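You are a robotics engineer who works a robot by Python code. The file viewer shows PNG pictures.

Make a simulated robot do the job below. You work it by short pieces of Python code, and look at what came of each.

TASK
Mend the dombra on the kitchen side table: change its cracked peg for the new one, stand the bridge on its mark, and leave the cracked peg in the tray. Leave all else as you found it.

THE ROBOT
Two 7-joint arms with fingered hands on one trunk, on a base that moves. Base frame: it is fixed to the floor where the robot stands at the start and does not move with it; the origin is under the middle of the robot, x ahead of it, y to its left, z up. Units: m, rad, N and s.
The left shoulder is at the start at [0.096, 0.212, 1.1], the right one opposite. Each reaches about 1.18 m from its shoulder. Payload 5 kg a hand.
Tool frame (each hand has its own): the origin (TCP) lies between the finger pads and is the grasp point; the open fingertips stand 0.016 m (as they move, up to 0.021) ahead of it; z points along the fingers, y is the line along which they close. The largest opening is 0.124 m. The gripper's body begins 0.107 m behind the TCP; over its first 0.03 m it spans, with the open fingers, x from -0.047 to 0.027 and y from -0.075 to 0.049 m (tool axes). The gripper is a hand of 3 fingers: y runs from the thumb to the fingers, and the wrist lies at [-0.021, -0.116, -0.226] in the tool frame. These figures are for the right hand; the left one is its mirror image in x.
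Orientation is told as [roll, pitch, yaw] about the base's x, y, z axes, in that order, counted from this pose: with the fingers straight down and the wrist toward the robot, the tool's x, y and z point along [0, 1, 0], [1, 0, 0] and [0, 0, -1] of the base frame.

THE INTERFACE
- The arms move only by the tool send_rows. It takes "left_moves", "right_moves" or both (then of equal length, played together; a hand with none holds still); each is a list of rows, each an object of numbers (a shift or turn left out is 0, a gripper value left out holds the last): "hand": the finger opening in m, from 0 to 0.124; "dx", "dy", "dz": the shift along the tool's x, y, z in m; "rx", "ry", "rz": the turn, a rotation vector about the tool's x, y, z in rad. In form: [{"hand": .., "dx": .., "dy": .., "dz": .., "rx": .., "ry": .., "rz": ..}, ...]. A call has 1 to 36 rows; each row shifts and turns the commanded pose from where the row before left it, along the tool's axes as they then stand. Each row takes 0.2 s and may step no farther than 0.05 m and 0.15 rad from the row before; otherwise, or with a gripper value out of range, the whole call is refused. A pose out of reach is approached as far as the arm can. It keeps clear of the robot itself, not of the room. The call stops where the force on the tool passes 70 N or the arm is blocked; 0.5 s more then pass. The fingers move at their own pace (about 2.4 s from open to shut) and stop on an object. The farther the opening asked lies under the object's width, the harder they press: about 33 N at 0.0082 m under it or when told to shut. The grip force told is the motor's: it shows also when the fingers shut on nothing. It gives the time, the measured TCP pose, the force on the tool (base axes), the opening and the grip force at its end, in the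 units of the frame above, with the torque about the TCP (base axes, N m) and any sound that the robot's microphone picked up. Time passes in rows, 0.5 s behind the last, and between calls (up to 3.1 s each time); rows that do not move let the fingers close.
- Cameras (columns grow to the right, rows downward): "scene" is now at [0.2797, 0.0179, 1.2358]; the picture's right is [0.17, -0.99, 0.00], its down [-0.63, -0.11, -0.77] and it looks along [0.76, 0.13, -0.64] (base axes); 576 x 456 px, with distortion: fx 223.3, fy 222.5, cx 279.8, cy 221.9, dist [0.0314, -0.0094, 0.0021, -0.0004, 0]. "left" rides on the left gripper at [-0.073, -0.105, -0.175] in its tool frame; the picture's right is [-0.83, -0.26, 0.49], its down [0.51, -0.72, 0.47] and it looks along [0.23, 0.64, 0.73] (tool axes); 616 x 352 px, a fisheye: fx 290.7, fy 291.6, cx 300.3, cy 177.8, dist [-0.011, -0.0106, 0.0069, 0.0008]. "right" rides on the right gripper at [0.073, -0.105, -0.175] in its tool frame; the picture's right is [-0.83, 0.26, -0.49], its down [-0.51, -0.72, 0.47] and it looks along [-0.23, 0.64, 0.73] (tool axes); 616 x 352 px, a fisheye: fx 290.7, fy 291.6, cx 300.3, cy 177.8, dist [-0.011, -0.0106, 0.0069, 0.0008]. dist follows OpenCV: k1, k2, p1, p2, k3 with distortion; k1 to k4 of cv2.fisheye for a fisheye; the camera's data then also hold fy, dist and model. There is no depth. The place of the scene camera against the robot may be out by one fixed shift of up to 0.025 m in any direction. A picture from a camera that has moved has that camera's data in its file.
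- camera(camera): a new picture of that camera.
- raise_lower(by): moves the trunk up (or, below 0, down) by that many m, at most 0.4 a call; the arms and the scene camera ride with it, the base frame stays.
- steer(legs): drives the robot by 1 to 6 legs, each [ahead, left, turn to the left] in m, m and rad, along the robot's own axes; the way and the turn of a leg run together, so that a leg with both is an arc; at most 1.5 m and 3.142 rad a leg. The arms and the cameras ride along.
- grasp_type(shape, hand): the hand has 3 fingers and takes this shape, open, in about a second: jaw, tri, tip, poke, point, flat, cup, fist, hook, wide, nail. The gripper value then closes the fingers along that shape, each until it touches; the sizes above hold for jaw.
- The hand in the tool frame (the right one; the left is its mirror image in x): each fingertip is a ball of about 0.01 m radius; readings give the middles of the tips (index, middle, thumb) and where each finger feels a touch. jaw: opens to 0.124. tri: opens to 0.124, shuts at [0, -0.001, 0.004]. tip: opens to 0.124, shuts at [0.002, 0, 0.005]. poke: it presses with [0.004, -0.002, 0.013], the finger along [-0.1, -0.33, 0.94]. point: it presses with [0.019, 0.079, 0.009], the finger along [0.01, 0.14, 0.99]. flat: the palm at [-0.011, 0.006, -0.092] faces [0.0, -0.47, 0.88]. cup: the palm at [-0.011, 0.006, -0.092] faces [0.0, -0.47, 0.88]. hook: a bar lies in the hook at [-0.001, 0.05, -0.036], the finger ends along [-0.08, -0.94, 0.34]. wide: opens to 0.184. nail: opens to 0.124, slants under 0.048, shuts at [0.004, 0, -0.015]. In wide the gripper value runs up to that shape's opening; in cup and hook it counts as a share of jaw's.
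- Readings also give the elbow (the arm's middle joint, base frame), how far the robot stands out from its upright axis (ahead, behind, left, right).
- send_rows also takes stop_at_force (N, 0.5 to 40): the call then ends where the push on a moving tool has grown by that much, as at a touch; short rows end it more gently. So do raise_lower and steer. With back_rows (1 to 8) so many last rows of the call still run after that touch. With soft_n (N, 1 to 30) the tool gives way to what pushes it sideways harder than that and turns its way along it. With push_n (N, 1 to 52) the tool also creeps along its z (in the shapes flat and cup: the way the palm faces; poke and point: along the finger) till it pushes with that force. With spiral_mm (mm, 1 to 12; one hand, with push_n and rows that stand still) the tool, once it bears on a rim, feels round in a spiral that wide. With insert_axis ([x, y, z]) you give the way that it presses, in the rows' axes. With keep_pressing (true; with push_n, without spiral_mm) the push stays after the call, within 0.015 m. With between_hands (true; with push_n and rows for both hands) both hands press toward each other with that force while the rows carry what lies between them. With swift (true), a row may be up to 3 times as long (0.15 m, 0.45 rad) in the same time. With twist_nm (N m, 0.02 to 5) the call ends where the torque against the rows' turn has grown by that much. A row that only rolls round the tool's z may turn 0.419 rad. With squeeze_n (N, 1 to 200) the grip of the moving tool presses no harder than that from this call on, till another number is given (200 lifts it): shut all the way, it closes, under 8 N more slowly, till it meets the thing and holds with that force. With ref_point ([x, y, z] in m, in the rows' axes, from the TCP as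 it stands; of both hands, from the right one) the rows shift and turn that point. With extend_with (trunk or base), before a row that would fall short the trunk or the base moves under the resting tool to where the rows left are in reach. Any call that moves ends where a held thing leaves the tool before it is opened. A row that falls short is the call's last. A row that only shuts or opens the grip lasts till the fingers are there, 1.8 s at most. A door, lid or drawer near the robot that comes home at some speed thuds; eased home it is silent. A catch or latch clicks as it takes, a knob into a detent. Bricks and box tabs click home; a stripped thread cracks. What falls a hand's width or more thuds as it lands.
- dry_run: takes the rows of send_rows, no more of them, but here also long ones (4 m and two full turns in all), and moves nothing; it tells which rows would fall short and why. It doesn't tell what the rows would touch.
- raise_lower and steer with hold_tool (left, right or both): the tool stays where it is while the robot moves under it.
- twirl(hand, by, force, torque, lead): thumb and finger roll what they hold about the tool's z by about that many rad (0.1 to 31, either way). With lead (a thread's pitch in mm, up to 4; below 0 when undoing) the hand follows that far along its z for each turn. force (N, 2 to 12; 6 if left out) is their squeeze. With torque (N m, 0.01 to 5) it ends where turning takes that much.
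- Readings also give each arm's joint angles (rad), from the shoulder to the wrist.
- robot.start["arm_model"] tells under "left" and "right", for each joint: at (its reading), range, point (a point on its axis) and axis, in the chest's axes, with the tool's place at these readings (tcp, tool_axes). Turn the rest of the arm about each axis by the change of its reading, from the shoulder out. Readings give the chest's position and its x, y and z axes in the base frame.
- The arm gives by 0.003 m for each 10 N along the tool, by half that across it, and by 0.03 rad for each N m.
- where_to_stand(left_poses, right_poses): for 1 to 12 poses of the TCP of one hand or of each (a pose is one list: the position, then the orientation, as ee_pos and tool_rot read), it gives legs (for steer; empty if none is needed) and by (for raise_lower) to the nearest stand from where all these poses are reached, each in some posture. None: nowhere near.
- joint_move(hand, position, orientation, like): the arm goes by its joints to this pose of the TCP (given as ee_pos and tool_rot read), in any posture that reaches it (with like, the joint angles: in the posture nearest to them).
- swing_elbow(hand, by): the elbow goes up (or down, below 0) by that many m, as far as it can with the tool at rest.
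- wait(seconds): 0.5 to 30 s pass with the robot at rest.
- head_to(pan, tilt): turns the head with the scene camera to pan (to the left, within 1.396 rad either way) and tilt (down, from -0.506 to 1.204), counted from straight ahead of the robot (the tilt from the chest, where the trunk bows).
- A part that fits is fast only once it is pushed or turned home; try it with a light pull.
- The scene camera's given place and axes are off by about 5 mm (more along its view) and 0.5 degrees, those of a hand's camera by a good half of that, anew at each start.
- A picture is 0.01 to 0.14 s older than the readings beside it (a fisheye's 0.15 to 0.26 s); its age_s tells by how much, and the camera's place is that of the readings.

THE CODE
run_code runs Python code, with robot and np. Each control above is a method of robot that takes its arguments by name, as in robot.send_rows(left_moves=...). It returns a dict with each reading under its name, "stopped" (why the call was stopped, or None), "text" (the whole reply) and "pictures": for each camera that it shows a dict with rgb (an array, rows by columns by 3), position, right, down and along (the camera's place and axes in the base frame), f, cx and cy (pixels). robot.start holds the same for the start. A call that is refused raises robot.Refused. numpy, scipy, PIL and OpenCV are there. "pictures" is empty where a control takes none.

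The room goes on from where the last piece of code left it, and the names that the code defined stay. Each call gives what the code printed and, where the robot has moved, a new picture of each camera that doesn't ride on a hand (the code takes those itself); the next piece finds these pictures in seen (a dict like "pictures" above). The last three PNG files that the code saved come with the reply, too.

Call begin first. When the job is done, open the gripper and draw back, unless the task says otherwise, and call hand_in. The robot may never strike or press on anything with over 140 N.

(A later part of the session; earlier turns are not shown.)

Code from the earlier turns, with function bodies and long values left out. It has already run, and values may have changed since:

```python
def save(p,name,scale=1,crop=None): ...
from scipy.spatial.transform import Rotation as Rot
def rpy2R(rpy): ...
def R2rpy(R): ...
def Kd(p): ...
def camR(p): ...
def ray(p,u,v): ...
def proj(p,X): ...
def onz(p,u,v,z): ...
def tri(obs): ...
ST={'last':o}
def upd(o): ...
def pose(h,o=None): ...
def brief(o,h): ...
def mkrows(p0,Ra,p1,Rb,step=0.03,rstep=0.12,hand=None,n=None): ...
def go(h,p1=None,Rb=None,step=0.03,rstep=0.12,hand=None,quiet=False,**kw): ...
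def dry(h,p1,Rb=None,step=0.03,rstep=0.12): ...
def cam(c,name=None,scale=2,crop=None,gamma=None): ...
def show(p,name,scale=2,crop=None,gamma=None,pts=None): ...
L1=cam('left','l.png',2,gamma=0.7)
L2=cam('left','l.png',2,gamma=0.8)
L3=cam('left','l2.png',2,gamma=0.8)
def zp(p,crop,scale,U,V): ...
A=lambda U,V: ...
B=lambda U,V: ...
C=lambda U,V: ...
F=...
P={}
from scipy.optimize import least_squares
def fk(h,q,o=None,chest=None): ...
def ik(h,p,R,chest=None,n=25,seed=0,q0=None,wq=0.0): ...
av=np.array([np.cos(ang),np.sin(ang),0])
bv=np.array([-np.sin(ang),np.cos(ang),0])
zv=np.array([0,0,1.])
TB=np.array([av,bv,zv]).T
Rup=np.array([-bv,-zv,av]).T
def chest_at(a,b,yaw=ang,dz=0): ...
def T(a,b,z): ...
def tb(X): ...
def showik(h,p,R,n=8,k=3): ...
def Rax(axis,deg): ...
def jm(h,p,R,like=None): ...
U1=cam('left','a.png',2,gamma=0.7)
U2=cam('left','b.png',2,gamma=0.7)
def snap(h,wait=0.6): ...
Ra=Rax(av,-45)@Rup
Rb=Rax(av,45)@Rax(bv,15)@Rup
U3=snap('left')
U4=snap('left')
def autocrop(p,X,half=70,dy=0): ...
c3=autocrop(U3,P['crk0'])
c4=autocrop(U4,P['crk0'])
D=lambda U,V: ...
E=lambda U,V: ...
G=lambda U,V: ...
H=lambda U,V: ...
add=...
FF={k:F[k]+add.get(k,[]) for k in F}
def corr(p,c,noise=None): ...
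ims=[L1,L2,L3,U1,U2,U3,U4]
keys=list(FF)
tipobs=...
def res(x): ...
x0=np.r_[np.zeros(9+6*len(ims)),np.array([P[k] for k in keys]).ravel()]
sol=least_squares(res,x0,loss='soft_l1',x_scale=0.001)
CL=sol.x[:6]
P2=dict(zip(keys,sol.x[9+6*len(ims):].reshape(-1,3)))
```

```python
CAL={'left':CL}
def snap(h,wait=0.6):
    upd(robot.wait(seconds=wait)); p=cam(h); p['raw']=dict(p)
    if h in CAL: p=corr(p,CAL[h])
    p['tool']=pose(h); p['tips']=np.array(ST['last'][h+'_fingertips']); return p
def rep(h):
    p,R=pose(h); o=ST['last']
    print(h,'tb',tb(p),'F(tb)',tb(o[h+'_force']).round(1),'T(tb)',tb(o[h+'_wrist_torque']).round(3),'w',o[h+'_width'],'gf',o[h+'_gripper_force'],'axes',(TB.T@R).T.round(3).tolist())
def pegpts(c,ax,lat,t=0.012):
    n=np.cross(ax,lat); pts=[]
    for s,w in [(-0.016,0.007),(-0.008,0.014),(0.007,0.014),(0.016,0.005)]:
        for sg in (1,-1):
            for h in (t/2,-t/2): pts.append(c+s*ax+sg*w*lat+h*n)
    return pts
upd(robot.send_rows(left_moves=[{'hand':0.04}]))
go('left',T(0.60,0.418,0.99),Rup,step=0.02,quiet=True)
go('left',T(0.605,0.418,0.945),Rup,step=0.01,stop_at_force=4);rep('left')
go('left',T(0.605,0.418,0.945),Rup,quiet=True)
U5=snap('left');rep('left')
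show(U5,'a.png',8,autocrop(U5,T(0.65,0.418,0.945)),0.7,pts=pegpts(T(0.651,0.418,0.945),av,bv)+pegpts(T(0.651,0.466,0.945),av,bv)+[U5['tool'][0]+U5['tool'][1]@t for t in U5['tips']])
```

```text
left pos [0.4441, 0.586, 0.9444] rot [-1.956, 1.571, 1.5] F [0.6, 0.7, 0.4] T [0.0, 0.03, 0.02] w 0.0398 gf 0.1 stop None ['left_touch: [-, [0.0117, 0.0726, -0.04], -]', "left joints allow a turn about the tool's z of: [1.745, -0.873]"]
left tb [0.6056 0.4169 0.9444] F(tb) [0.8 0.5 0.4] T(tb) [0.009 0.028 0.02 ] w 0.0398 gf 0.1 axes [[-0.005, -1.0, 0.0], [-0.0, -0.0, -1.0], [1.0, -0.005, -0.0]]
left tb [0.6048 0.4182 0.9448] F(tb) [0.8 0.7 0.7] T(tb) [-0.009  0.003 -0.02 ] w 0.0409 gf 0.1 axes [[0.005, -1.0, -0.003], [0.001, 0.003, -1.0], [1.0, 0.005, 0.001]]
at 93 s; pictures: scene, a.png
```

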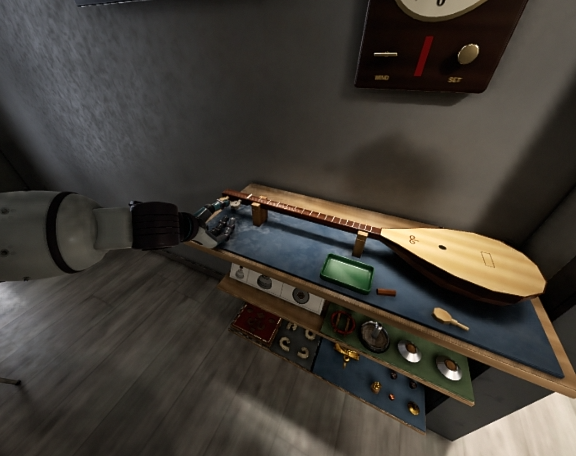

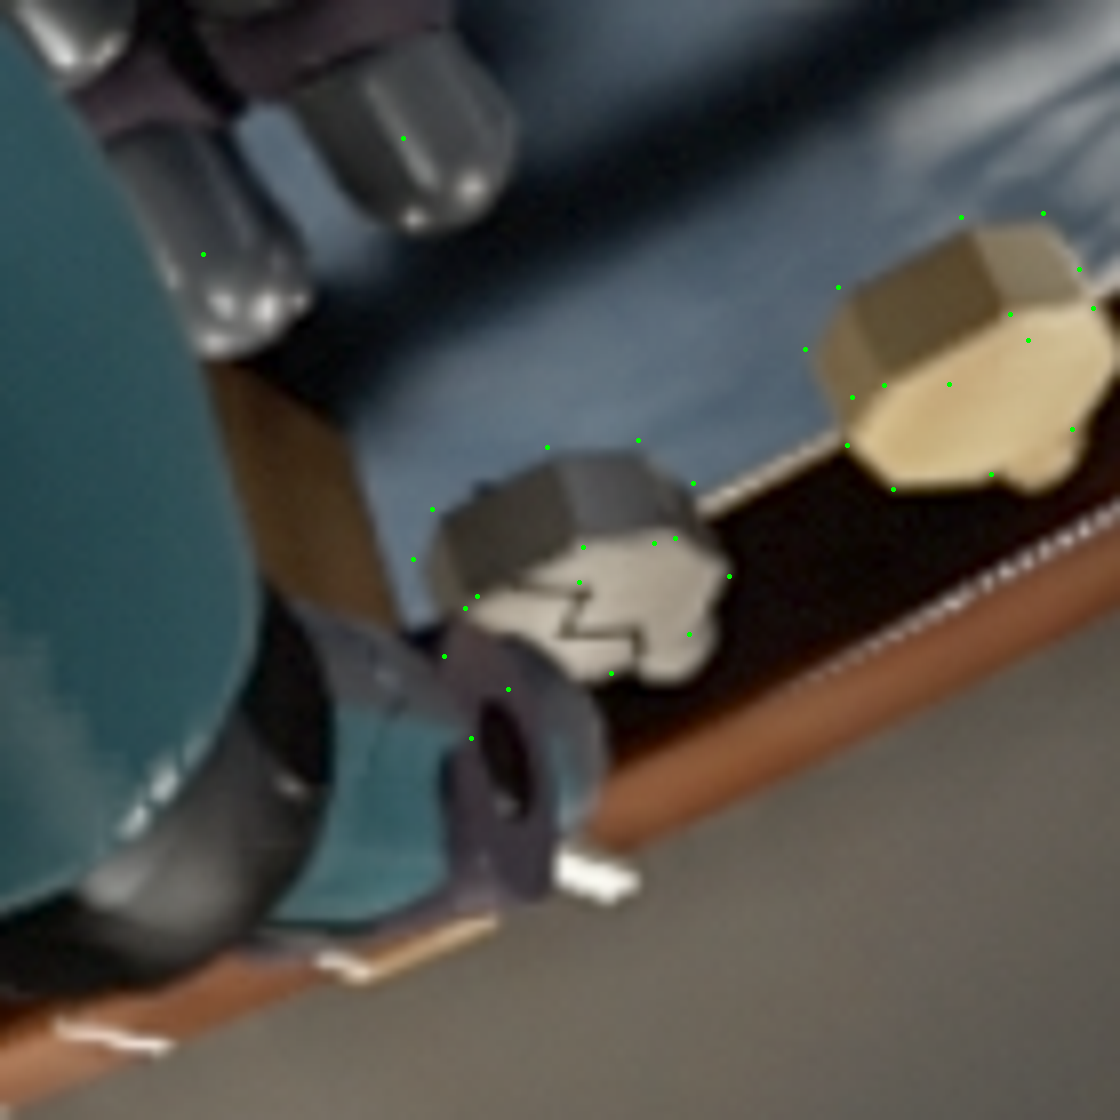

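```python
Rg=Rax(bv,5)@Rup
go('left',T(0.605,0.4185,0.947),Rg,hand=0.028,quiet=True);upd(robot.wait(seconds=0.5));rep('left')
go('left',T(0.646,0.4185,0.946),Rg,step=0.008,stop_at_force=3);rep('left')
go('left',T(0.646,0.4185,0.946),Rg);
U6=snap('left');rep('left');print(U6['tips'])
show(U6,'a.png',8,autocrop(U6,T(0.65,0.418,0.945)),0.7,pts=pegpts(T(0.651,0.4185,0.9455),av,bv,0.011)+[U6['tool'][0]+U6['tool'][1]@t for t in U6['tips']])
```

```text
left tb [0.6063 0.4176 0.9486] F(tb) [ 0.  -0.2  1. ] T(tb) [-0.003  0.022 -0.01 ] w 0.0281 gf 0.1 axes [[0.003, -1.0, -0.001], [-0.087, 0.0, -0.996], [0.996, 0.003, -0.087]]
left pos [0.4811, 0.6, 0.9445] rot [0.006, 1.484, -2.821] F [0.1, 0.3, -0.9] T [0.04, -0.01, 0.04] w 0.0272 gf 0.0 stop None ["left joints allow a turn about the tool's z of: [1.745, -0.873]"]
left tb [0.6452 0.4186 0.9445] F(tb) [ 0.2  0.3 -0.9] T(tb) [ 0.035 -0.022  0.04 ] w 0.0272 gf 0.0 axes [[-0.005, -1.0, 0.001], [-0.087, -0.0, -0.996], [0.996, -0.005, -0.087]]
left pos [0.4815, 0.5995, 0.9456] rot [0.001, 1.484, -2.818] F [-0.4, 0.7, 0.4] T [0.0, -0.01, -0.01] w 0.0272 gf 0.0 stop None ["left joints allow a turn about the tool's z of: [2.094, -0.873]"]
left tb [0.6454 0.418  0.9458] F(tb) [-0.4 -0.5  0.4] T(tb) [0.016 0.016 0.01 ] w 0.0272 gf 0.1 axes [[0.005, -1.0, 0.0], [-0.089, -0.001, -0.996], [0.996, 0.005, -0.089]]
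[[-0.012   0.0239  0.0054]
 [ 0.012   0.0238  0.005 ]
 [ 0.     -0.0247  0.0041]]
at 97 s; pictures: scene, a.png
```

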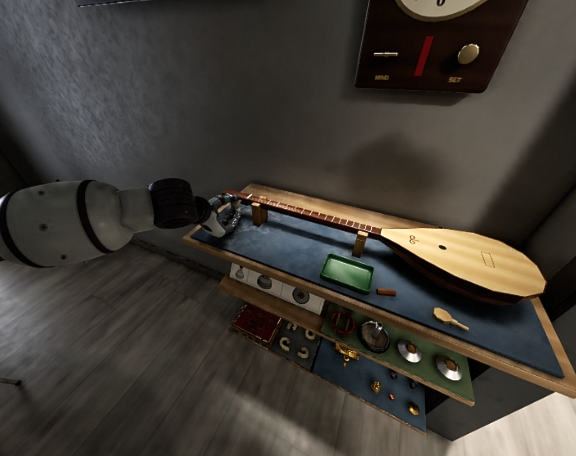

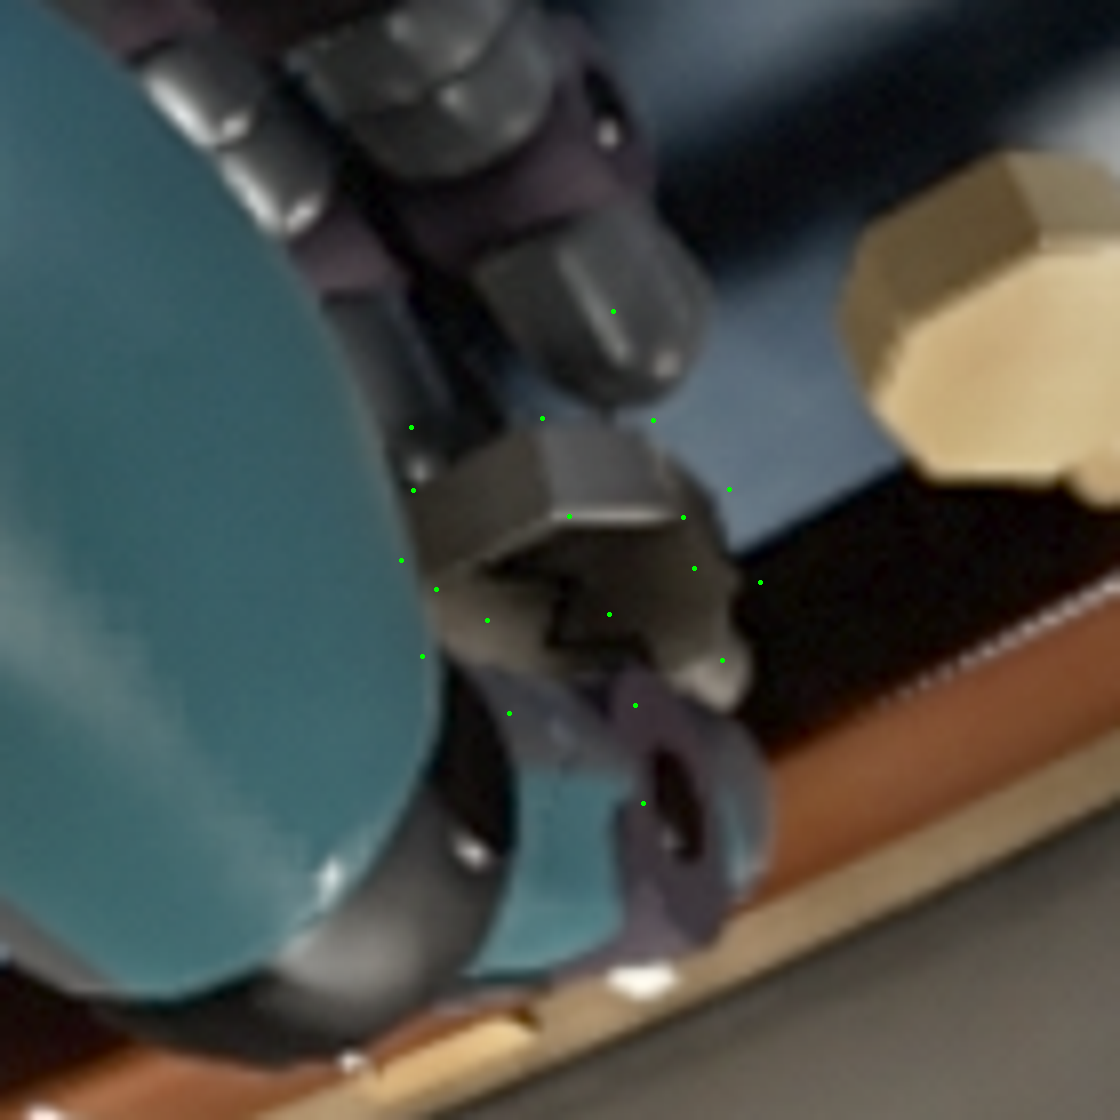

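```python
def rel(h,d=(0,0,0),rv=(0,0,0),n=1,hand=None,tail=0,**kw):
    # d, rv in table axes
    p0,Ra=pose(h); dd=TB@np.array(d,float); Rb=Rot.from_rotvec(TB@np.array(rv,float)).as_matrix()@Ra
    rows=mkrows(p0,Ra,p0+dd,Rb,hand=hand,n=n)+[{} for _ in range(tail)]
    o=upd(robot.send_rows(**{h+'_moves':rows},**kw)); return o
def info(h):
    o=ST['last']; rep(h)
    print('   tips',o[h+'_fingertips'],'stop',o['stopped'],[ln for ln in o['text'].split('\n') if not any(ln.startswith(k) for k in ['left_','right_','time_s','trunk travel','robot x','stands out','chest','head pan','left joints','right joints']) or 'touch' in ln or 'mean' in ln])
rel('left',(0.0005,-0.0007,0),tail=1);info('left')
upd(robot.send_rows(left_moves=[{'hand':0.0},{},{},{},{}],squeeze_n=7));info('left')
upd(robot.wait(seconds=1));info('left')
print(ST['last']['text'])
```

```text
left tb [0.6467 0.419  0.9461] F(tb) [0.1 0.1 0.3] T(tb) [ 0.013 -0.025  0.   ] w 0.0272 gf 0.0 axes [[0.003, -1.0, 0.001], [-0.088, -0.001, -0.996], [0.996, 0.003, -0.088]]
   tips [[-0.012, 0.0239, 0.0054], [0.012, 0.0238, 0.005], [0.0, -0.0247, 0.0041]] stop None []
left tb [0.6467 0.4192 0.946 ] F(tb) [ 0.6  0.6 -0.3] T(tb) [0.016 0.016 0.   ] w 0.0075 gf 7.0 axes [[0.007, -1.0, 0.0], [-0.087, -0.001, -0.996], [0.996, 0.007, -0.087]]
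   tips [[-0.0119, 0.0134, 0.005], [0.0119, 0.0126, 0.005], [0.0, -0.0147, 0.0033]] stop None ['left_mean force: [0.23, -0.11, -0.11]', 'left_touch: [[-0.0116, 0.0053, 0.006], [0.0122, 0.0061, 0.0044], [-0.0005, -0.0064, 0.0039]]', 'right_mean force: [0.37, -0.13, -0.03]']
left tb [0.6467 0.4192 0.946 ] F(tb) [-0.2  0.5  0.4] T(tb) [-0.009  0.003 -0.03 ] w 0.0075 gf 6.8 axes [[0.005, -1.0, 0.0], [-0.087, -0.001, -0.996], [0.996, 0.005, -0.087]]
   tips [[-0.0119, 0.0134, 0.005], [0.0114, 0.0132, 0.0048], [0.0, -0.0147, 0.0033]] stop None ['left_mean force: [-0.16, -0.3, -0.17]', 'left_touch: [[-0.0125, 0.0057, 0.0049], [0.0122, 0.006, 0.0047], [0.0003, -0.0063, 0.0034]]', 'right_mean force: [0.14, -0.03, -0.38]']
time_s: 100.6
left_ee_pos: [0.4824, 0.6011, 0.946]
left_tool_rot: [0.003, 1.484, -2.814]
left_force: [-0.3, 0.4, 0.4]
left_mean force: [-0.16, -0.3, -0.17]
left_wrist_torque: [-0.01, 0.0, -0.03]
left_width: 0.0075
left_gripper_force: 6.8
left_shape: tri
left_fingertips: [[-0.0119, 0.0134, 0.005], [0.0114, 0.0132, 0.0048], [0.0, -0.0147, 0.0033]]
left_touch: [[-0.0125, 0.0057, 0.0049], [0.0122, 0.006, 0.0047], [0.0003, -0.0063, 0.0034]]
left_joint angles: [1.018, 1.347, -0.637, 2.203, 0.674, -1.004, -2.187]
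left_elbow: [-0.1285, 0.6682, 1.0895]
right_ee_pos: [0.5406, -0.1388, 1.2185]
right_tool_rot: [-0.003, -0.004, 0.315]
right_force: [-0.1, 1.0, 0.8]
right_mean force: [0.14, -0.03, -0.38]
right_wrist_torque: [0.04, 0.03, 0.0]
right_width: 0.1237
right_gripper_force: 0.0
right_shape: jaw
right_fingertips: [[0.0093, 0.0713, 0.0037], [-0.0156, 0.0726, 0.0048], [-0.0008, -0.0725, 0.0013]]
right_joint angles: [0.618, 2.154, 0.333, 2.285, 1.768, -1.033, 0.92]
right_elbow: [0.201, -0.5719, 1.4641]
trunk travel left (down, up): [-0.385, 0.178]
robot x, y, heading: [-0.0771, -0.0248, 0.318]
stands out: [0.747, 0.276, 0.763, 0.701]
chest position: [-0.0151, -0.0049, 1.1981]
chest axes: [[0.8166, 0.2671, -0.5117], [-0.3109, 0.9504, 0.0], [0.4864, 0.1591, 0.8591]]
head pan, tilt: [0.45, 0.649]
at 101 s; pictures: scene
```

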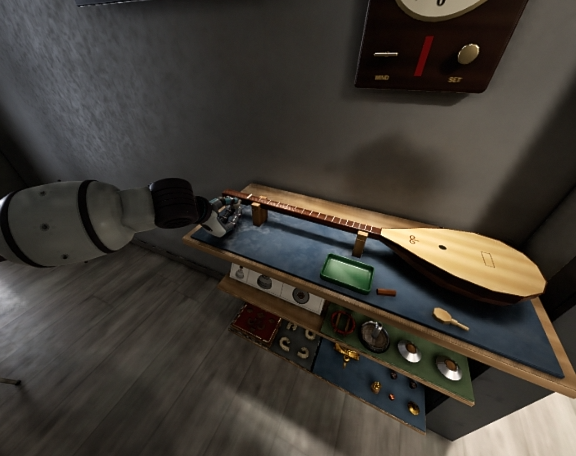

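```python
upd(robot.send_rows(left_moves=[{'hand':0.0},{},{},{}],squeeze_n=22));info('left')
G0=snap('left'); GRIP0=pose('left')
show(G0,'a.png',8,(250,170,390,310),0.7)
rel('left',(-0.006,0,0),n=6,stop_at_force=10);info('left')
G1=snap('left');info('left')
show(G1,'b.png',8,(250,170,390,310),0.7)
```

```text
left tb [0.6468 0.4191 0.9461] F(tb) [ 0.  -0.2  0.3] T(tb) [ 0.025  0.013 -0.02 ] w 0.0074 gf 22.2 axes [[0.002, -1.0, 0.001], [-0.087, -0.001, -0.996], [0.996, 0.002, -0.087]]
   tips [[-0.0119, 0.0134, 0.005], [0.0114, 0.0132, 0.0048], [0.0002, -0.0138, 0.0029]] stop None ['left_mean force: [0.06, -0.49, 0.1]', 'left_touch: [[-0.0121, 0.0055, 0.004], [0.012, 0.0061, 0.0042], [0.0, -0.0066, 0.0034]]', 'right_mean force: [-0.23, 0.03, -0.25]']
left tb [0.6445 0.4173 0.9455] F(tb) [ 6.5 -1.2 -1.3] T(tb) [ 0.006  0.051 -0.02 ] w 0.007 gf 22.1 axes [[0.002, -1.0, 0.0], [-0.088, -0.0, -0.996], [0.996, 0.002, -0.088]]
   tips [[-0.0119, 0.0134, 0.005], [0.0114, 0.0132, 0.0048], [0.0002, -0.0138, 0.0029]] stop None ['left_touch: [[-0.0112, 0.0057, 0.0042], [0.012, 0.0066, 0.0044], [-0.0004, -0.0068, 0.0033]]']
left tb [0.6443 0.4173 0.9455] F(tb) [ 6.7 -1.1 -0.5] T(tb) [ 0.025  0.013 -0.06 ] w 0.007 gf 21.6 axes [[0.002, -1.0, 0.0], [-0.088, -0.0, -0.996], [0.996, 0.002, -0.088]]
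   tips [[-0.0119, 0.0134, 0.005], [0.0114, 0.0132, 0.0048], [0.0002, -0.0138, 0.0029]] stop None ['left_mean force: [6.65, 0.72, -0.23]', 'left_touch: [[-0.0125, 0.0054, 0.0034], [0.0118, 0.0059, 0.0041], [0.0003, -0.0058, 0.0047]]', 'right_mean force: [-0.21, 0.13, -0.12]']
at 104 s; pictures: scene, a.png, b.png
```

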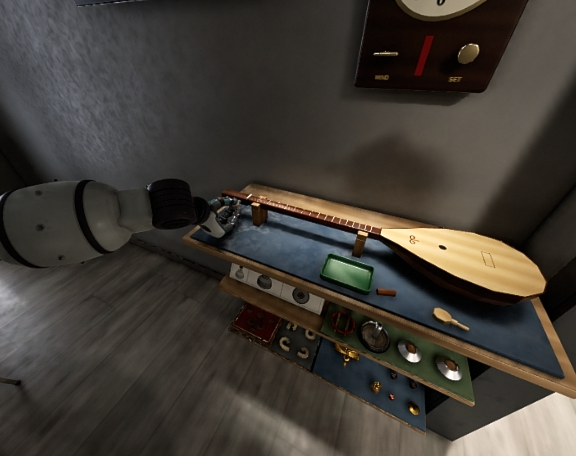

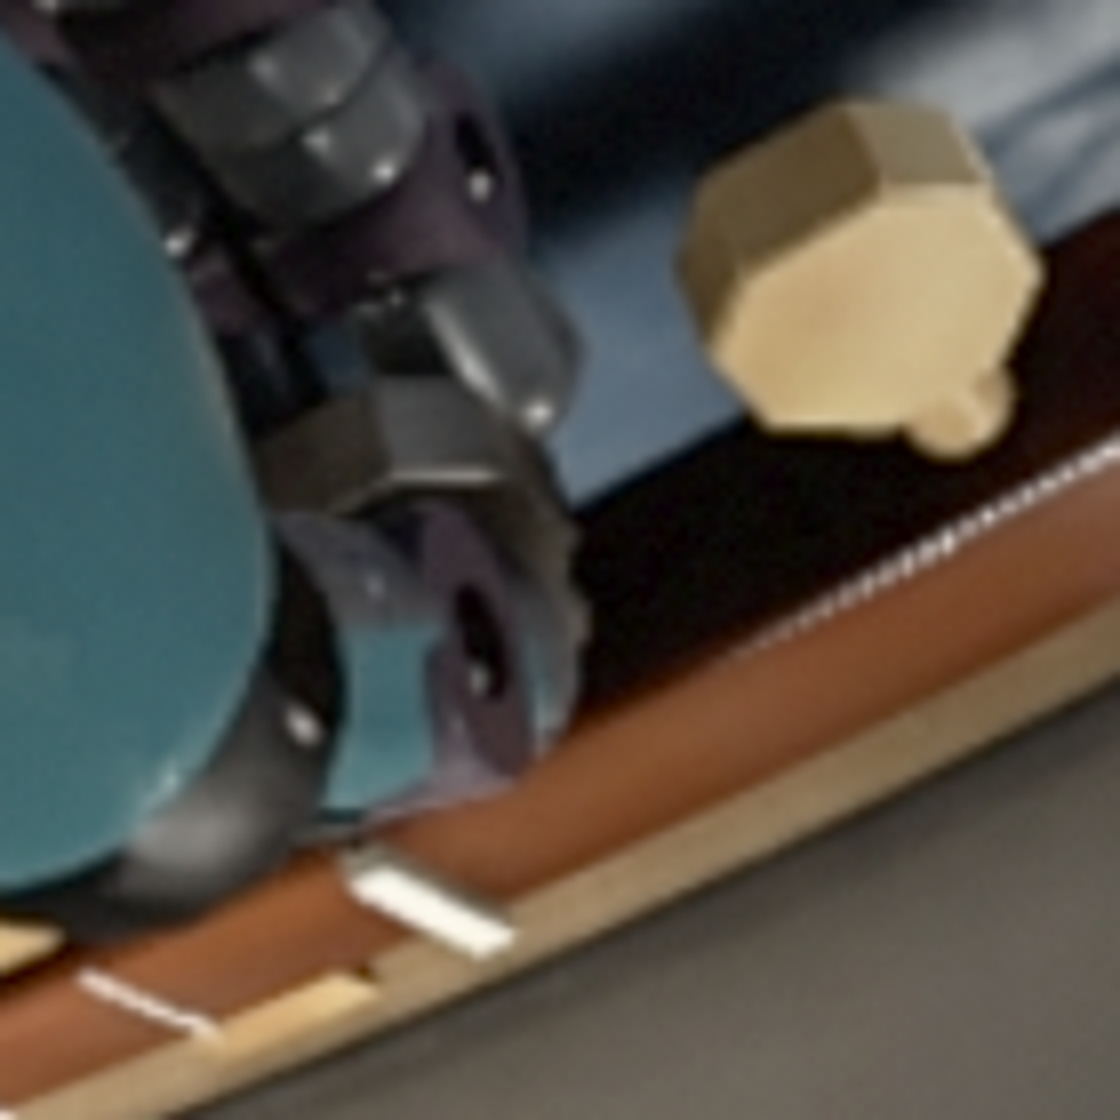

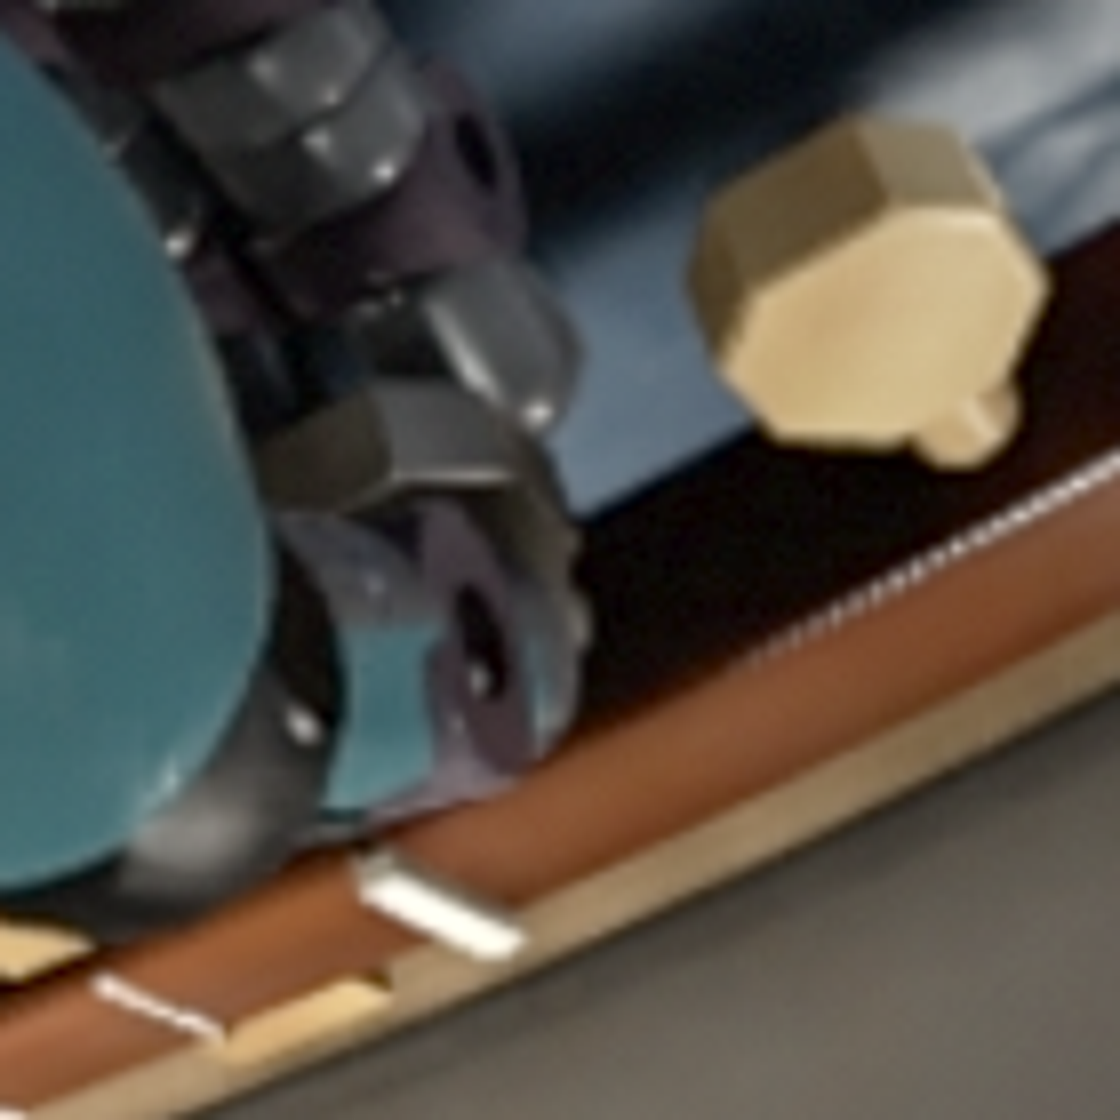

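```python
rel('left',(-0.006,0,0),n=6,stop_at_force=10);info('left')
G2=snap('left');info('left')
show(G2,'b.png',8,(250,170,390,310),0.7)
```

```text
left tb [0.637  0.4182 0.9464] F(tb) [ 2.3 -0.6  0.1] T(tb) [-0.01   0.035 -0.02 ] w 0.007 gf 22.5 axes [[0.005, -1.0, 0.0], [-0.088, -0.001, -0.996], [0.996, 0.005, -0.088]]
   tips [[-0.0119, 0.0134, 0.005], [0.0114, 0.0132, 0.0048], [0.0002, -0.0138, 0.0029]] stop None ['left_touch: [[-0.0121, 0.006, 0.0043], [0.012, 0.0066, 0.004], [-0.0001, -0.006, 0.0045]]']
left tb [0.6369 0.4183 0.9463] F(tb) [ 1.5 -0.1 -0.2] T(tb) [0.028 0.054 0.01 ] w 0.007 gf 22.0 axes [[0.002, -1.0, 0.0], [-0.087, -0.001, -0.996], [0.996, 0.002, -0.087]]
   tips [[-0.0119, 0.0134, 0.005], [0.0114, 0.0132, 0.0048], [0.0002, -0.0138, 0.0029]] stop None ['left_mean force: [1.67, -0.19, 0.11]', 'left_touch: [[-0.012, 0.0067, 0.0037], [0.0113, 0.0056, 0.0041], [0.0006, -0.006, 0.0038]]', 'right_mean force: [0.2, 0.44, 0.06]']
at 107 s; pictures: scene, b.png
```

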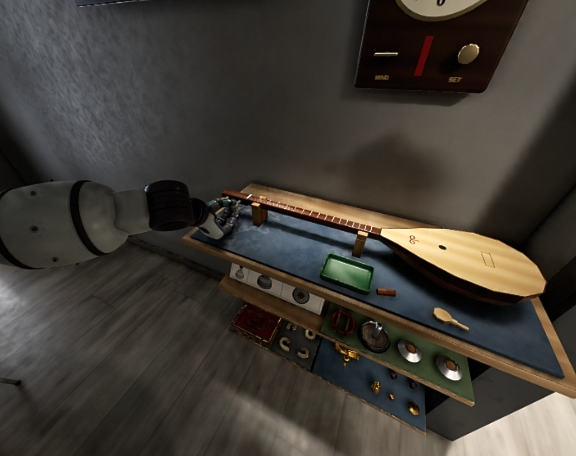

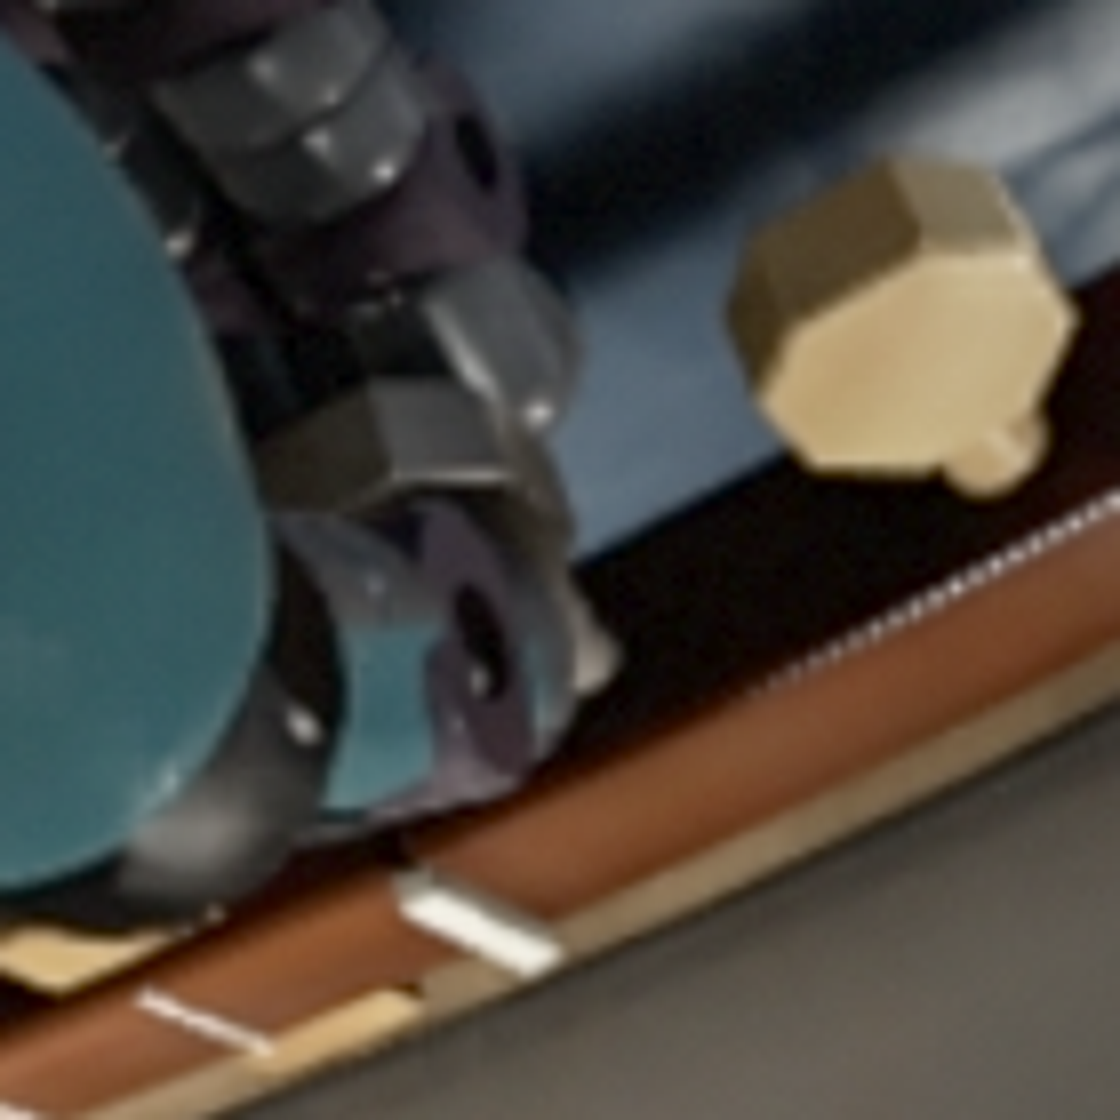

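```python
rel('left',(-0.010,0,0),n=5,stop_at_force=8);G3=snap('left');info('left')
rel('left',(-0.008,0,0),n=4,stop_at_force=8);G4=snap('left');info('left')
show(G4,'a.png',8,(250,170,390,310),0.7)
rel('left',(-0.015,0,0),n=5,stop_at_force=8);G5=snap('left');info('left')
show(G5,'b.png',8,(250,170,390,310),0.5)
```

```text
left tb [0.6259 0.417  0.9469] F(tb) [ 0.3 -0.1  0.6] T(tb) [ 0.019 -0.038 -0.04 ] w 0.0065 gf 21.5 axes [[0.004, -1.0, 0.0], [-0.086, -0.001, -0.996], [0.996, 0.004, -0.086]]
   tips [[-0.0119, 0.0134, 0.005], [0.0133, 0.0115, 0.0048], [0.0002, -0.0138, 0.0029]] stop None ['left_mean force: [-0.1, -0.23, 0.0]', 'left_touch: [[-0.0122, 0.0058, 0.0045], [0.0127, 0.0044, 0.0045], [0.0003, -0.0061, 0.0038]]', 'right_mean force: [-0.2, 0.03, -0.05]']
left tb [0.6177 0.4185 0.9457] F(tb) [-0.6 -0.   0.4] T(tb) [-0.009  0.003 -0.03 ] w 0.0065 gf 22.1 axes [[0.004, -1.0, 0.0], [-0.089, -0.001, -0.996], [0.996, 0.004, -0.089]]
   tips [[-0.0119, 0.0134, 0.005], [0.0133, 0.0115, 0.0048], [0.0002, -0.0138, 0.0029]] stop None ['left_mean force: [0.16, 0.03, 0.21]', 'left_touch: [[-0.0118, 0.0059, 0.0055], [0.0131, 0.0041, 0.0039], [0.0006, -0.006, 0.0039]]', 'right_mean force: [-0.23, -0.09, -0.17]']
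left tb [0.6012 0.4189 0.945 ] F(tb) [-0.4  0.7 -0.5] T(tb) [ 0.006 -0.013  0.01 ] w 0.0053 gf 22.7 axes [[0.004, -1.0, 0.0], [-0.087, -0.001, -0.996], [0.996, 0.004, -0.087]]
   tips [[-0.0121, 0.012, 0.0049], [0.0135, 0.0126, 0.0051], [0.0002, -0.0138, 0.0029]] stop None ['left_mean force: [0.17, -0.49, -0.03]', 'left_touch: [[-0.0121, 0.0047, 0.0051], [0.0134, 0.0055, 0.0036], [0.0, -0.0072, 0.0046]]', 'right_mean force: [-0.23, -0.16, 0.17]']
at 112 s; pictures: scene, a.png, b.png
```

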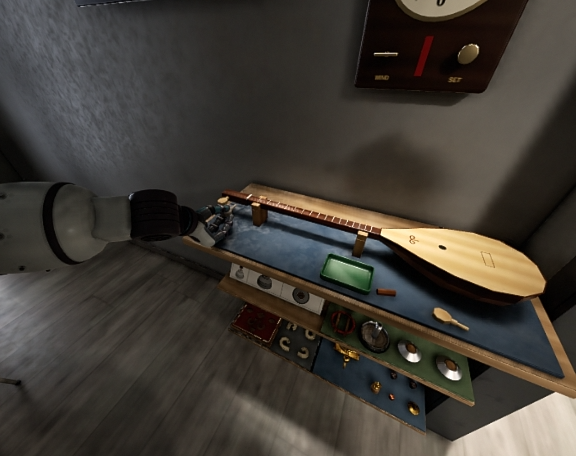

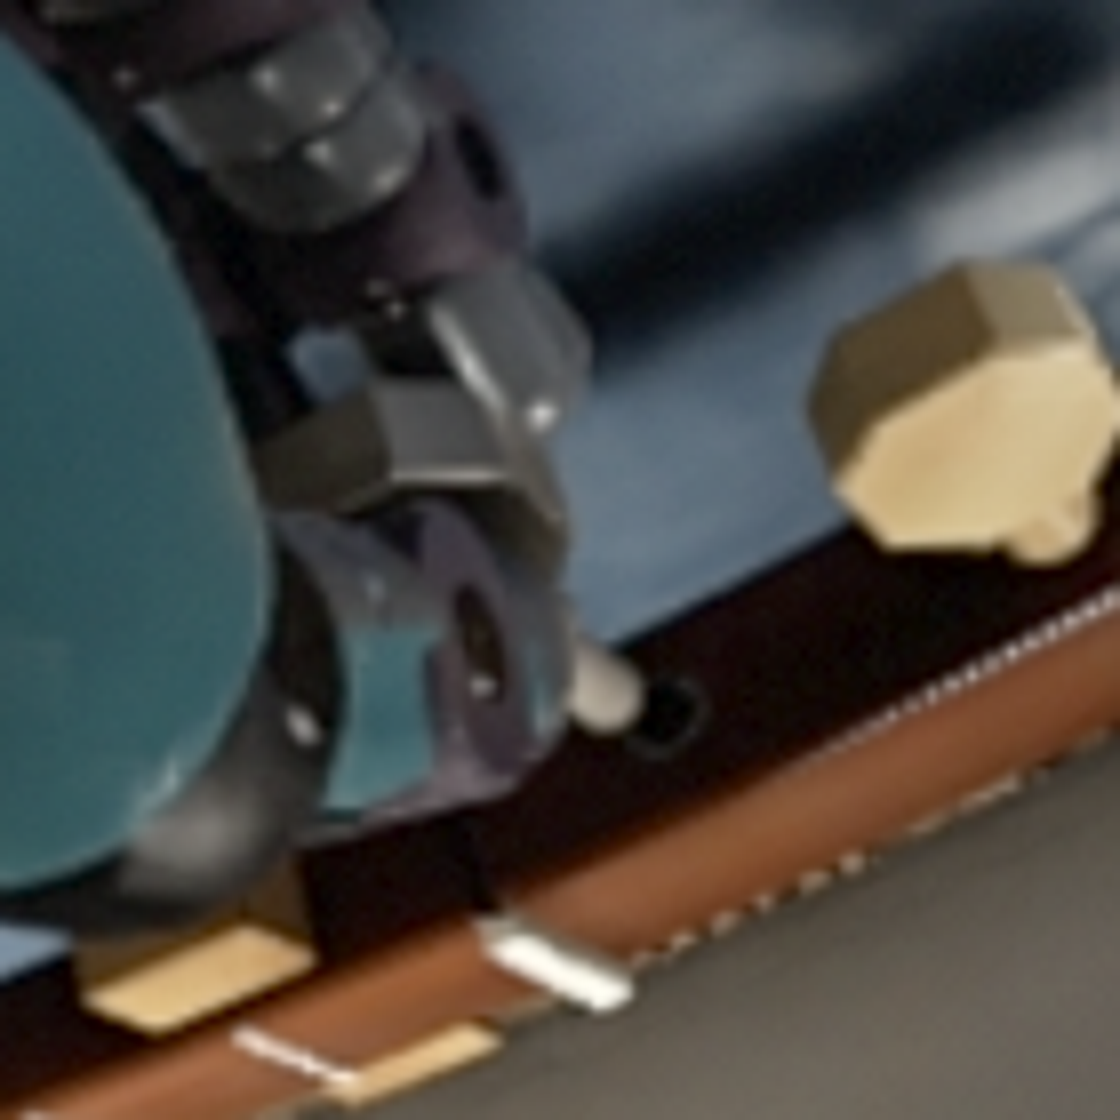

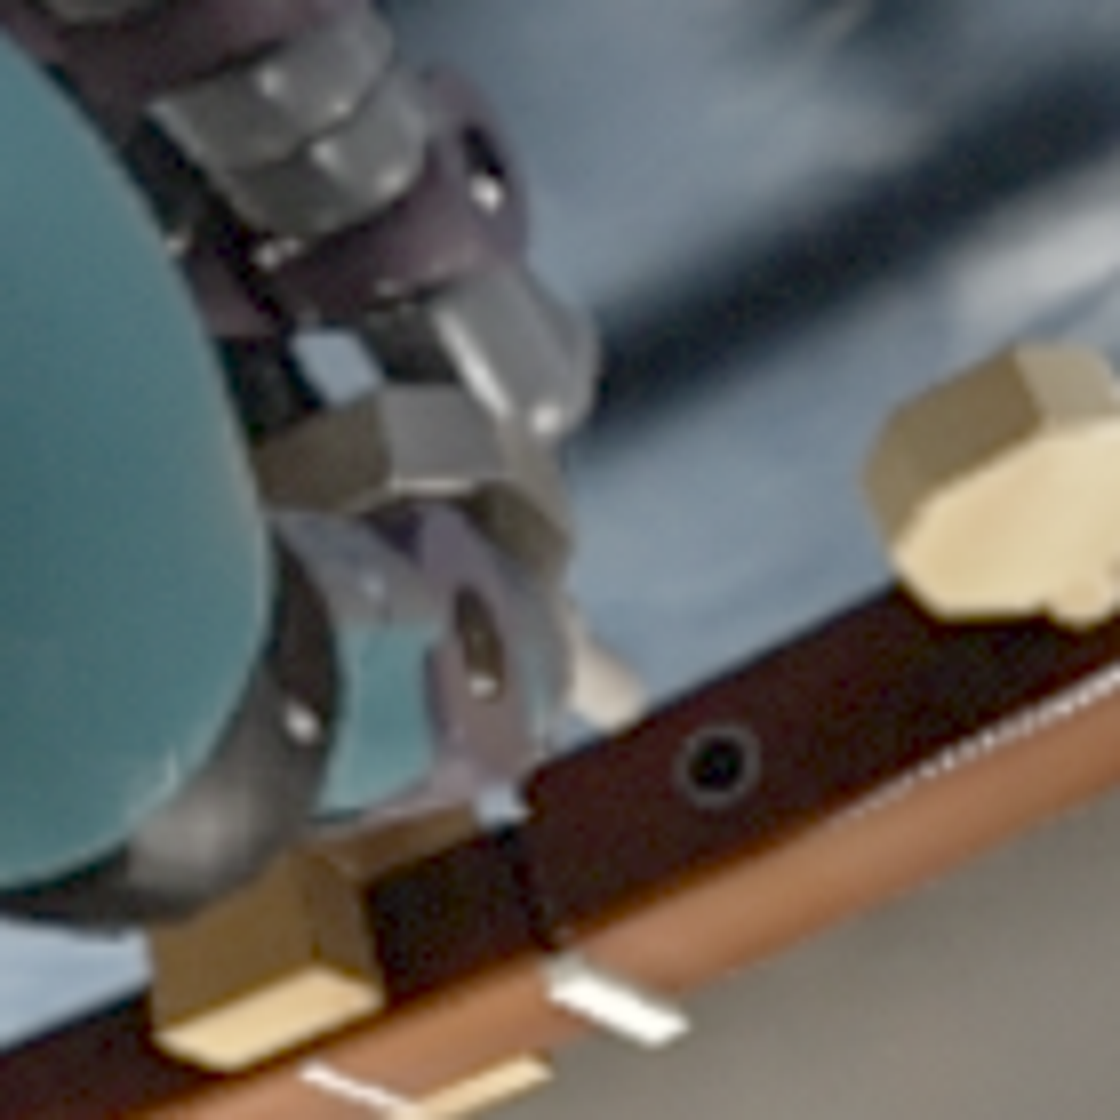

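```python
upd(robot.send_rows(left_moves=[{'hand':0.0},{}],squeeze_n=9));info('left')
K=lambda p:(lambda U,V:zp(p,(250,170),8,U,V))
def on_a(p,u,v,a):
    o,w=ray(p,u,v); return o+w*(a-o@av)/(w@av)
print('hole G5',tb(on_a(*K(G5)(718,766),0.6775)),'G4',tb(on_a(*K(G4)(668,714),0.6775)))
Rlay=Rax(zv,-20)@Rax(bv,30)@Rax(av,90)@Rg
print((TB.T@Rlay).T.round(2))
go('left',T(0.585,0.38,0.97),Rg,step=0.015);info('left')
dry('left',T(0.58,0.29,0.95),Rlay)
```

```text
left tb [0.6013 0.4189 0.945 ] F(tb) [ 0.2  0.3 -0.6] T(tb) [-0.003 -0.009 -0.02 ] w 0.0062 gf 10.3 axes [[0.004, -1.0, 0.0], [-0.087, -0.001, -0.996], [0.996, 0.004, -0.087]]
   tips [[-0.0121, 0.012, 0.0049], [0.0115, 0.0136, 0.005], [0.0004, -0.0156, 0.004]] stop None ['left_mean force: [0.26, -0.05, -0.04]', 'left_touch: [[-0.0126, 0.0056, 0.0049], [0.0126, 0.0054, 0.0059], [-0.0001, -0.0077, 0.0042]]', 'right_mean force: [0.32, -0.21, -0.01]']
hole G5 [0.6775 0.4175 0.946 ] G4 [0.6775 0.4187 0.9468]
[[-0.47  0.17 -0.87]
 [ 0.27  0.96  0.04]
 [ 0.84 -0.21 -0.5 ]]
left pos [0.4366, 0.5452, 0.9727] rot [-0.008, 1.483, -2.835] F [0.1, -0.7, -0.1] T [-0.01, 0.01, 0.03] w 0.0066 gf 9.1 stop None ['left_touch: [[-0.0116, 0.0052, 0.0049], [0.0116, 0.006, 0.0039], [-0.0013, -0.0066, 0.0039]]', "left joints allow a turn about the tool's z of: [1.571, -1.047]"]
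left tb [0.5857 0.3805 0.9727] F(tb) [-0.1 -0.7 -0.1] T(tb) [-0.006  0.013  0.03 ] w 0.0066 gf 9.1 axes [[-0.005, -1.0, -0.001], [-0.088, 0.001, -0.996], [0.996, -0.005, -0.088]]
   tips [[-0.0131, 0.0129, 0.0055], [0.0115, 0.0136, 0.005], [0.0004, -0.0156, 0.004]] stop None ['left_touch: [[-0.0116, 0.0052, 0.0049], [0.0116, 0.006, 0.0039], [-0.0013, -0.0066, 0.0039]]']
every row is in reach
left fingertips at the last pose, as now bent (base frame): [[0.47, 0.469, 0.958], [0.457, 0.47, 0.937], [0.464, 0.442, 0.946]]
at 114 s; pictures: scene
```

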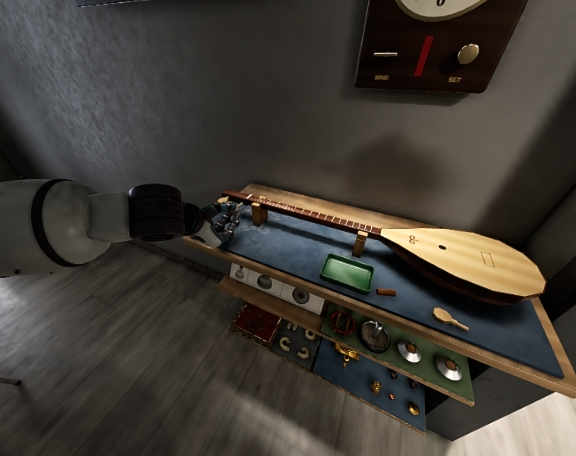

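```python
go('left',T(0.59,0.28,0.96),Rlay,step=0.015,rstep=0.09);info('left')
print(ST['last']['left_joint angles'],tb(ST['last']['left_elbow']))
p=snap('left');show(p,'a.png',2,None,0.7)
```

```text
left pos [0.4734, 0.4491, 0.9588] rot [-1.049, -0.04, 1.621] F [-0.4, 0.0, -0.3] T [0.04, -0.05, 0.01] w 0.0065 gf 8.9 stop None ['left_touch: [[-0.013, 0.0054, 0.0049], [0.0125, 0.0055, 0.004], [-0.0013, -0.0072, 0.0033]]', "left joints allow a turn about the tool's z of: [0.175, -3.491]"]
left tb [0.5905 0.2777 0.9588] F(tb) [-0.4  0.1 -0.3] T(tb) [ 0.022 -0.06   0.01 ] w 0.0065 gf 8.9 axes [[-0.471, 0.166, -0.866], [0.266, 0.963, 0.04], [0.841, -0.211, -0.498]]
   tips [[-0.0131, 0.0129, 0.0055], [0.0115, 0.0136, 0.005], [-0.0012, -0.0152, 0.004]] stop None ['left_touch: [[-0.013, 0.0054, 0.0049], [0.0125, 0.0055, 0.004], [-0.0013, -0.0072, 0.0033]]']
[2.339, 1.04, -2.274, 2.433, 0.161, -1.679, -3.012] [0.2669 0.6095 1.239 ]
at 119 s; pictures: scene, a.png
```

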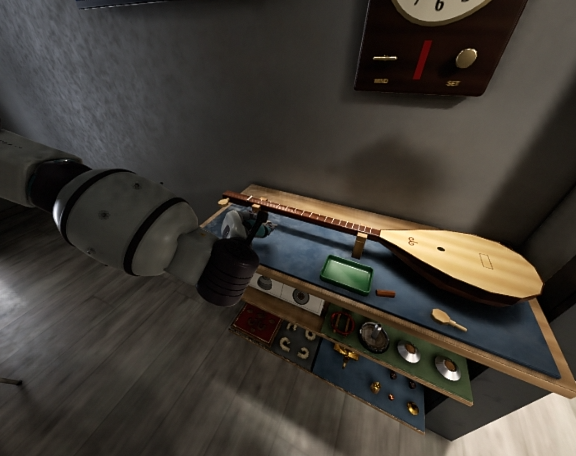

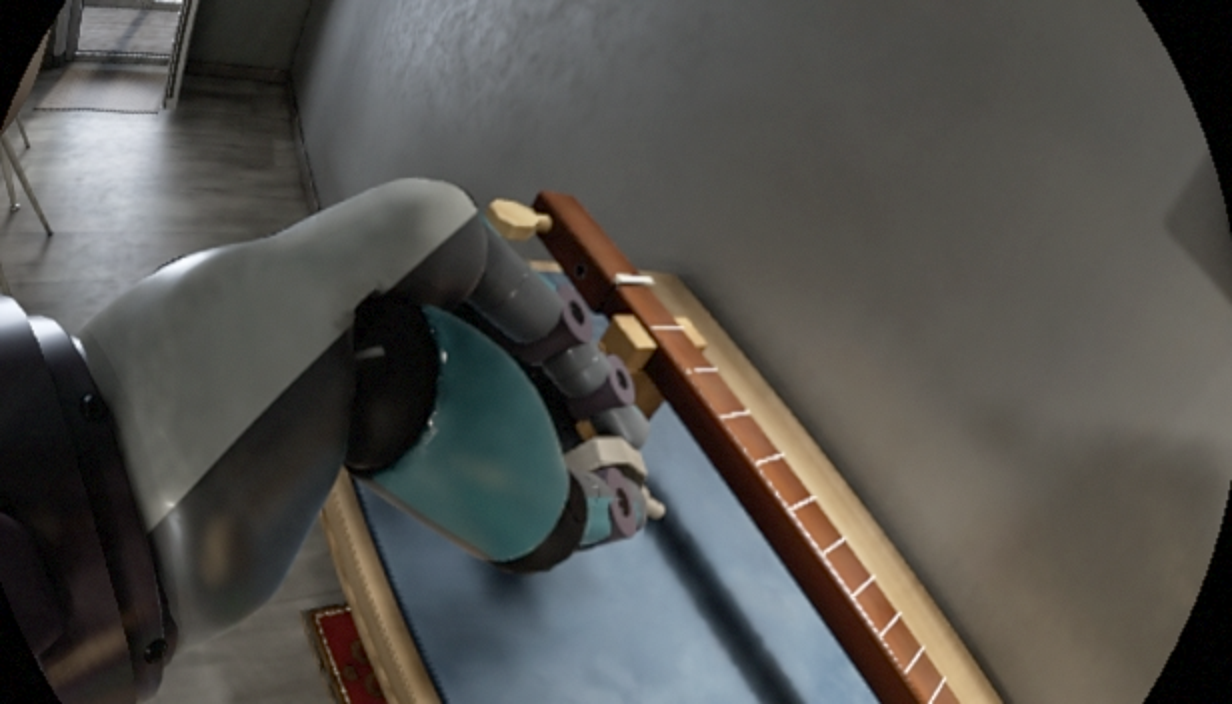

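```python
dry('left',T(0.595,0.28,0.895),Rlay)
go('left',T(0.595,0.28,0.918),Rlay,step=0.012,stop_at_force=3,quiet=True);info('left')
rel('left',(0,0,-0.022),n=22,stop_at_force=1.8);info('left')
print(ST['last']['left_joint angles'])
p=snap('left');info('left');show(p,'a.png',5,(220,150,420,320),0.7)
```

```text
every row is in reach
left fingertips at the last pose, as now bent (base frame): [[0.486, 0.465, 0.904], [0.473, 0.466, 0.882], [0.481, 0.438, 0.894]]
left tb [0.5949 0.2797 0.918 ] F(tb) [-0.2 -0.3 -0.1] T(tb) [ 0.    0.   -0.03] w 0.0051 gf 9.0 axes [[-0.472, 0.167, -0.866], [0.268, 0.963, 0.04], [0.84, -0.213, -0.499]]
   tips [[-0.0123, 0.0118, 0.0045], [0.0125, 0.0134, 0.0048], [-0.0012, -0.0152, 0.004]] stop None ['left_touch: [[-0.0115, 0.0048, 0.0055], [0.0128, 0.0054, 0.0052], [-0.0004, -0.0073, 0.0038]]']
left tb [0.5937 0.2823 0.8977] F(tb) [-0.   0.2  1.7] T(tb) [-0.003 -0.009  0.02 ] w 0.005 gf 8.8 axes [[-0.473, 0.167, -0.865], [0.268, 0.963, 0.04], [0.84, -0.213, -0.5]]
   tips [[-0.0123, 0.0118, 0.0045], [0.0119, 0.0134, 0.0049], [-0.0005, -0.015, 0.0048]] stop stopped in row 22 (left hand): the force on the tool changed by as much as was asked; the commanded pose now lies on the row's line, as far along as the tool got ['left_touch: [[-0.0117, 0.0047, 0.0049], [0.0113, 0.0053, 0.0053], [0.0, -0.0067, 0.004]]', "stopped in row 22 (left hand): the force on the tool changed by as much as was asked; the commanded pose now lies on the row's line, as far along as the tool got"]
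[2.246, 0.995, -2.323, 2.365, 0.07, -1.667, -2.929]
left tb [0.5952 0.2822 0.8975] F(tb) [0.8 0.7 0.9] T(tb) [ 0.019 -0.006 -0.03 ] w 0.0053 gf 9.2 axes [[-0.473, 0.167, -0.865], [0.268, 0.963, 0.04], [0.84, -0.213, -0.5]]
   tips [[-0.012, 0.0134, 0.0048], [0.0119, 0.0134, 0.0049], [-0.0005, -0.015, 0.0048]] stop None ['left_mean force: [-0.44, -0.15, 0.39]', 'left_touch: [[-0.0127, 0.005, 0.0053], [0.0119, 0.0068, 0.0051], [-0.0008, -0.0073, 0.004]]', 'right_mean force: [0.15, -0.09, 0.16]']
at 127 s; pictures: scene, a.png
```

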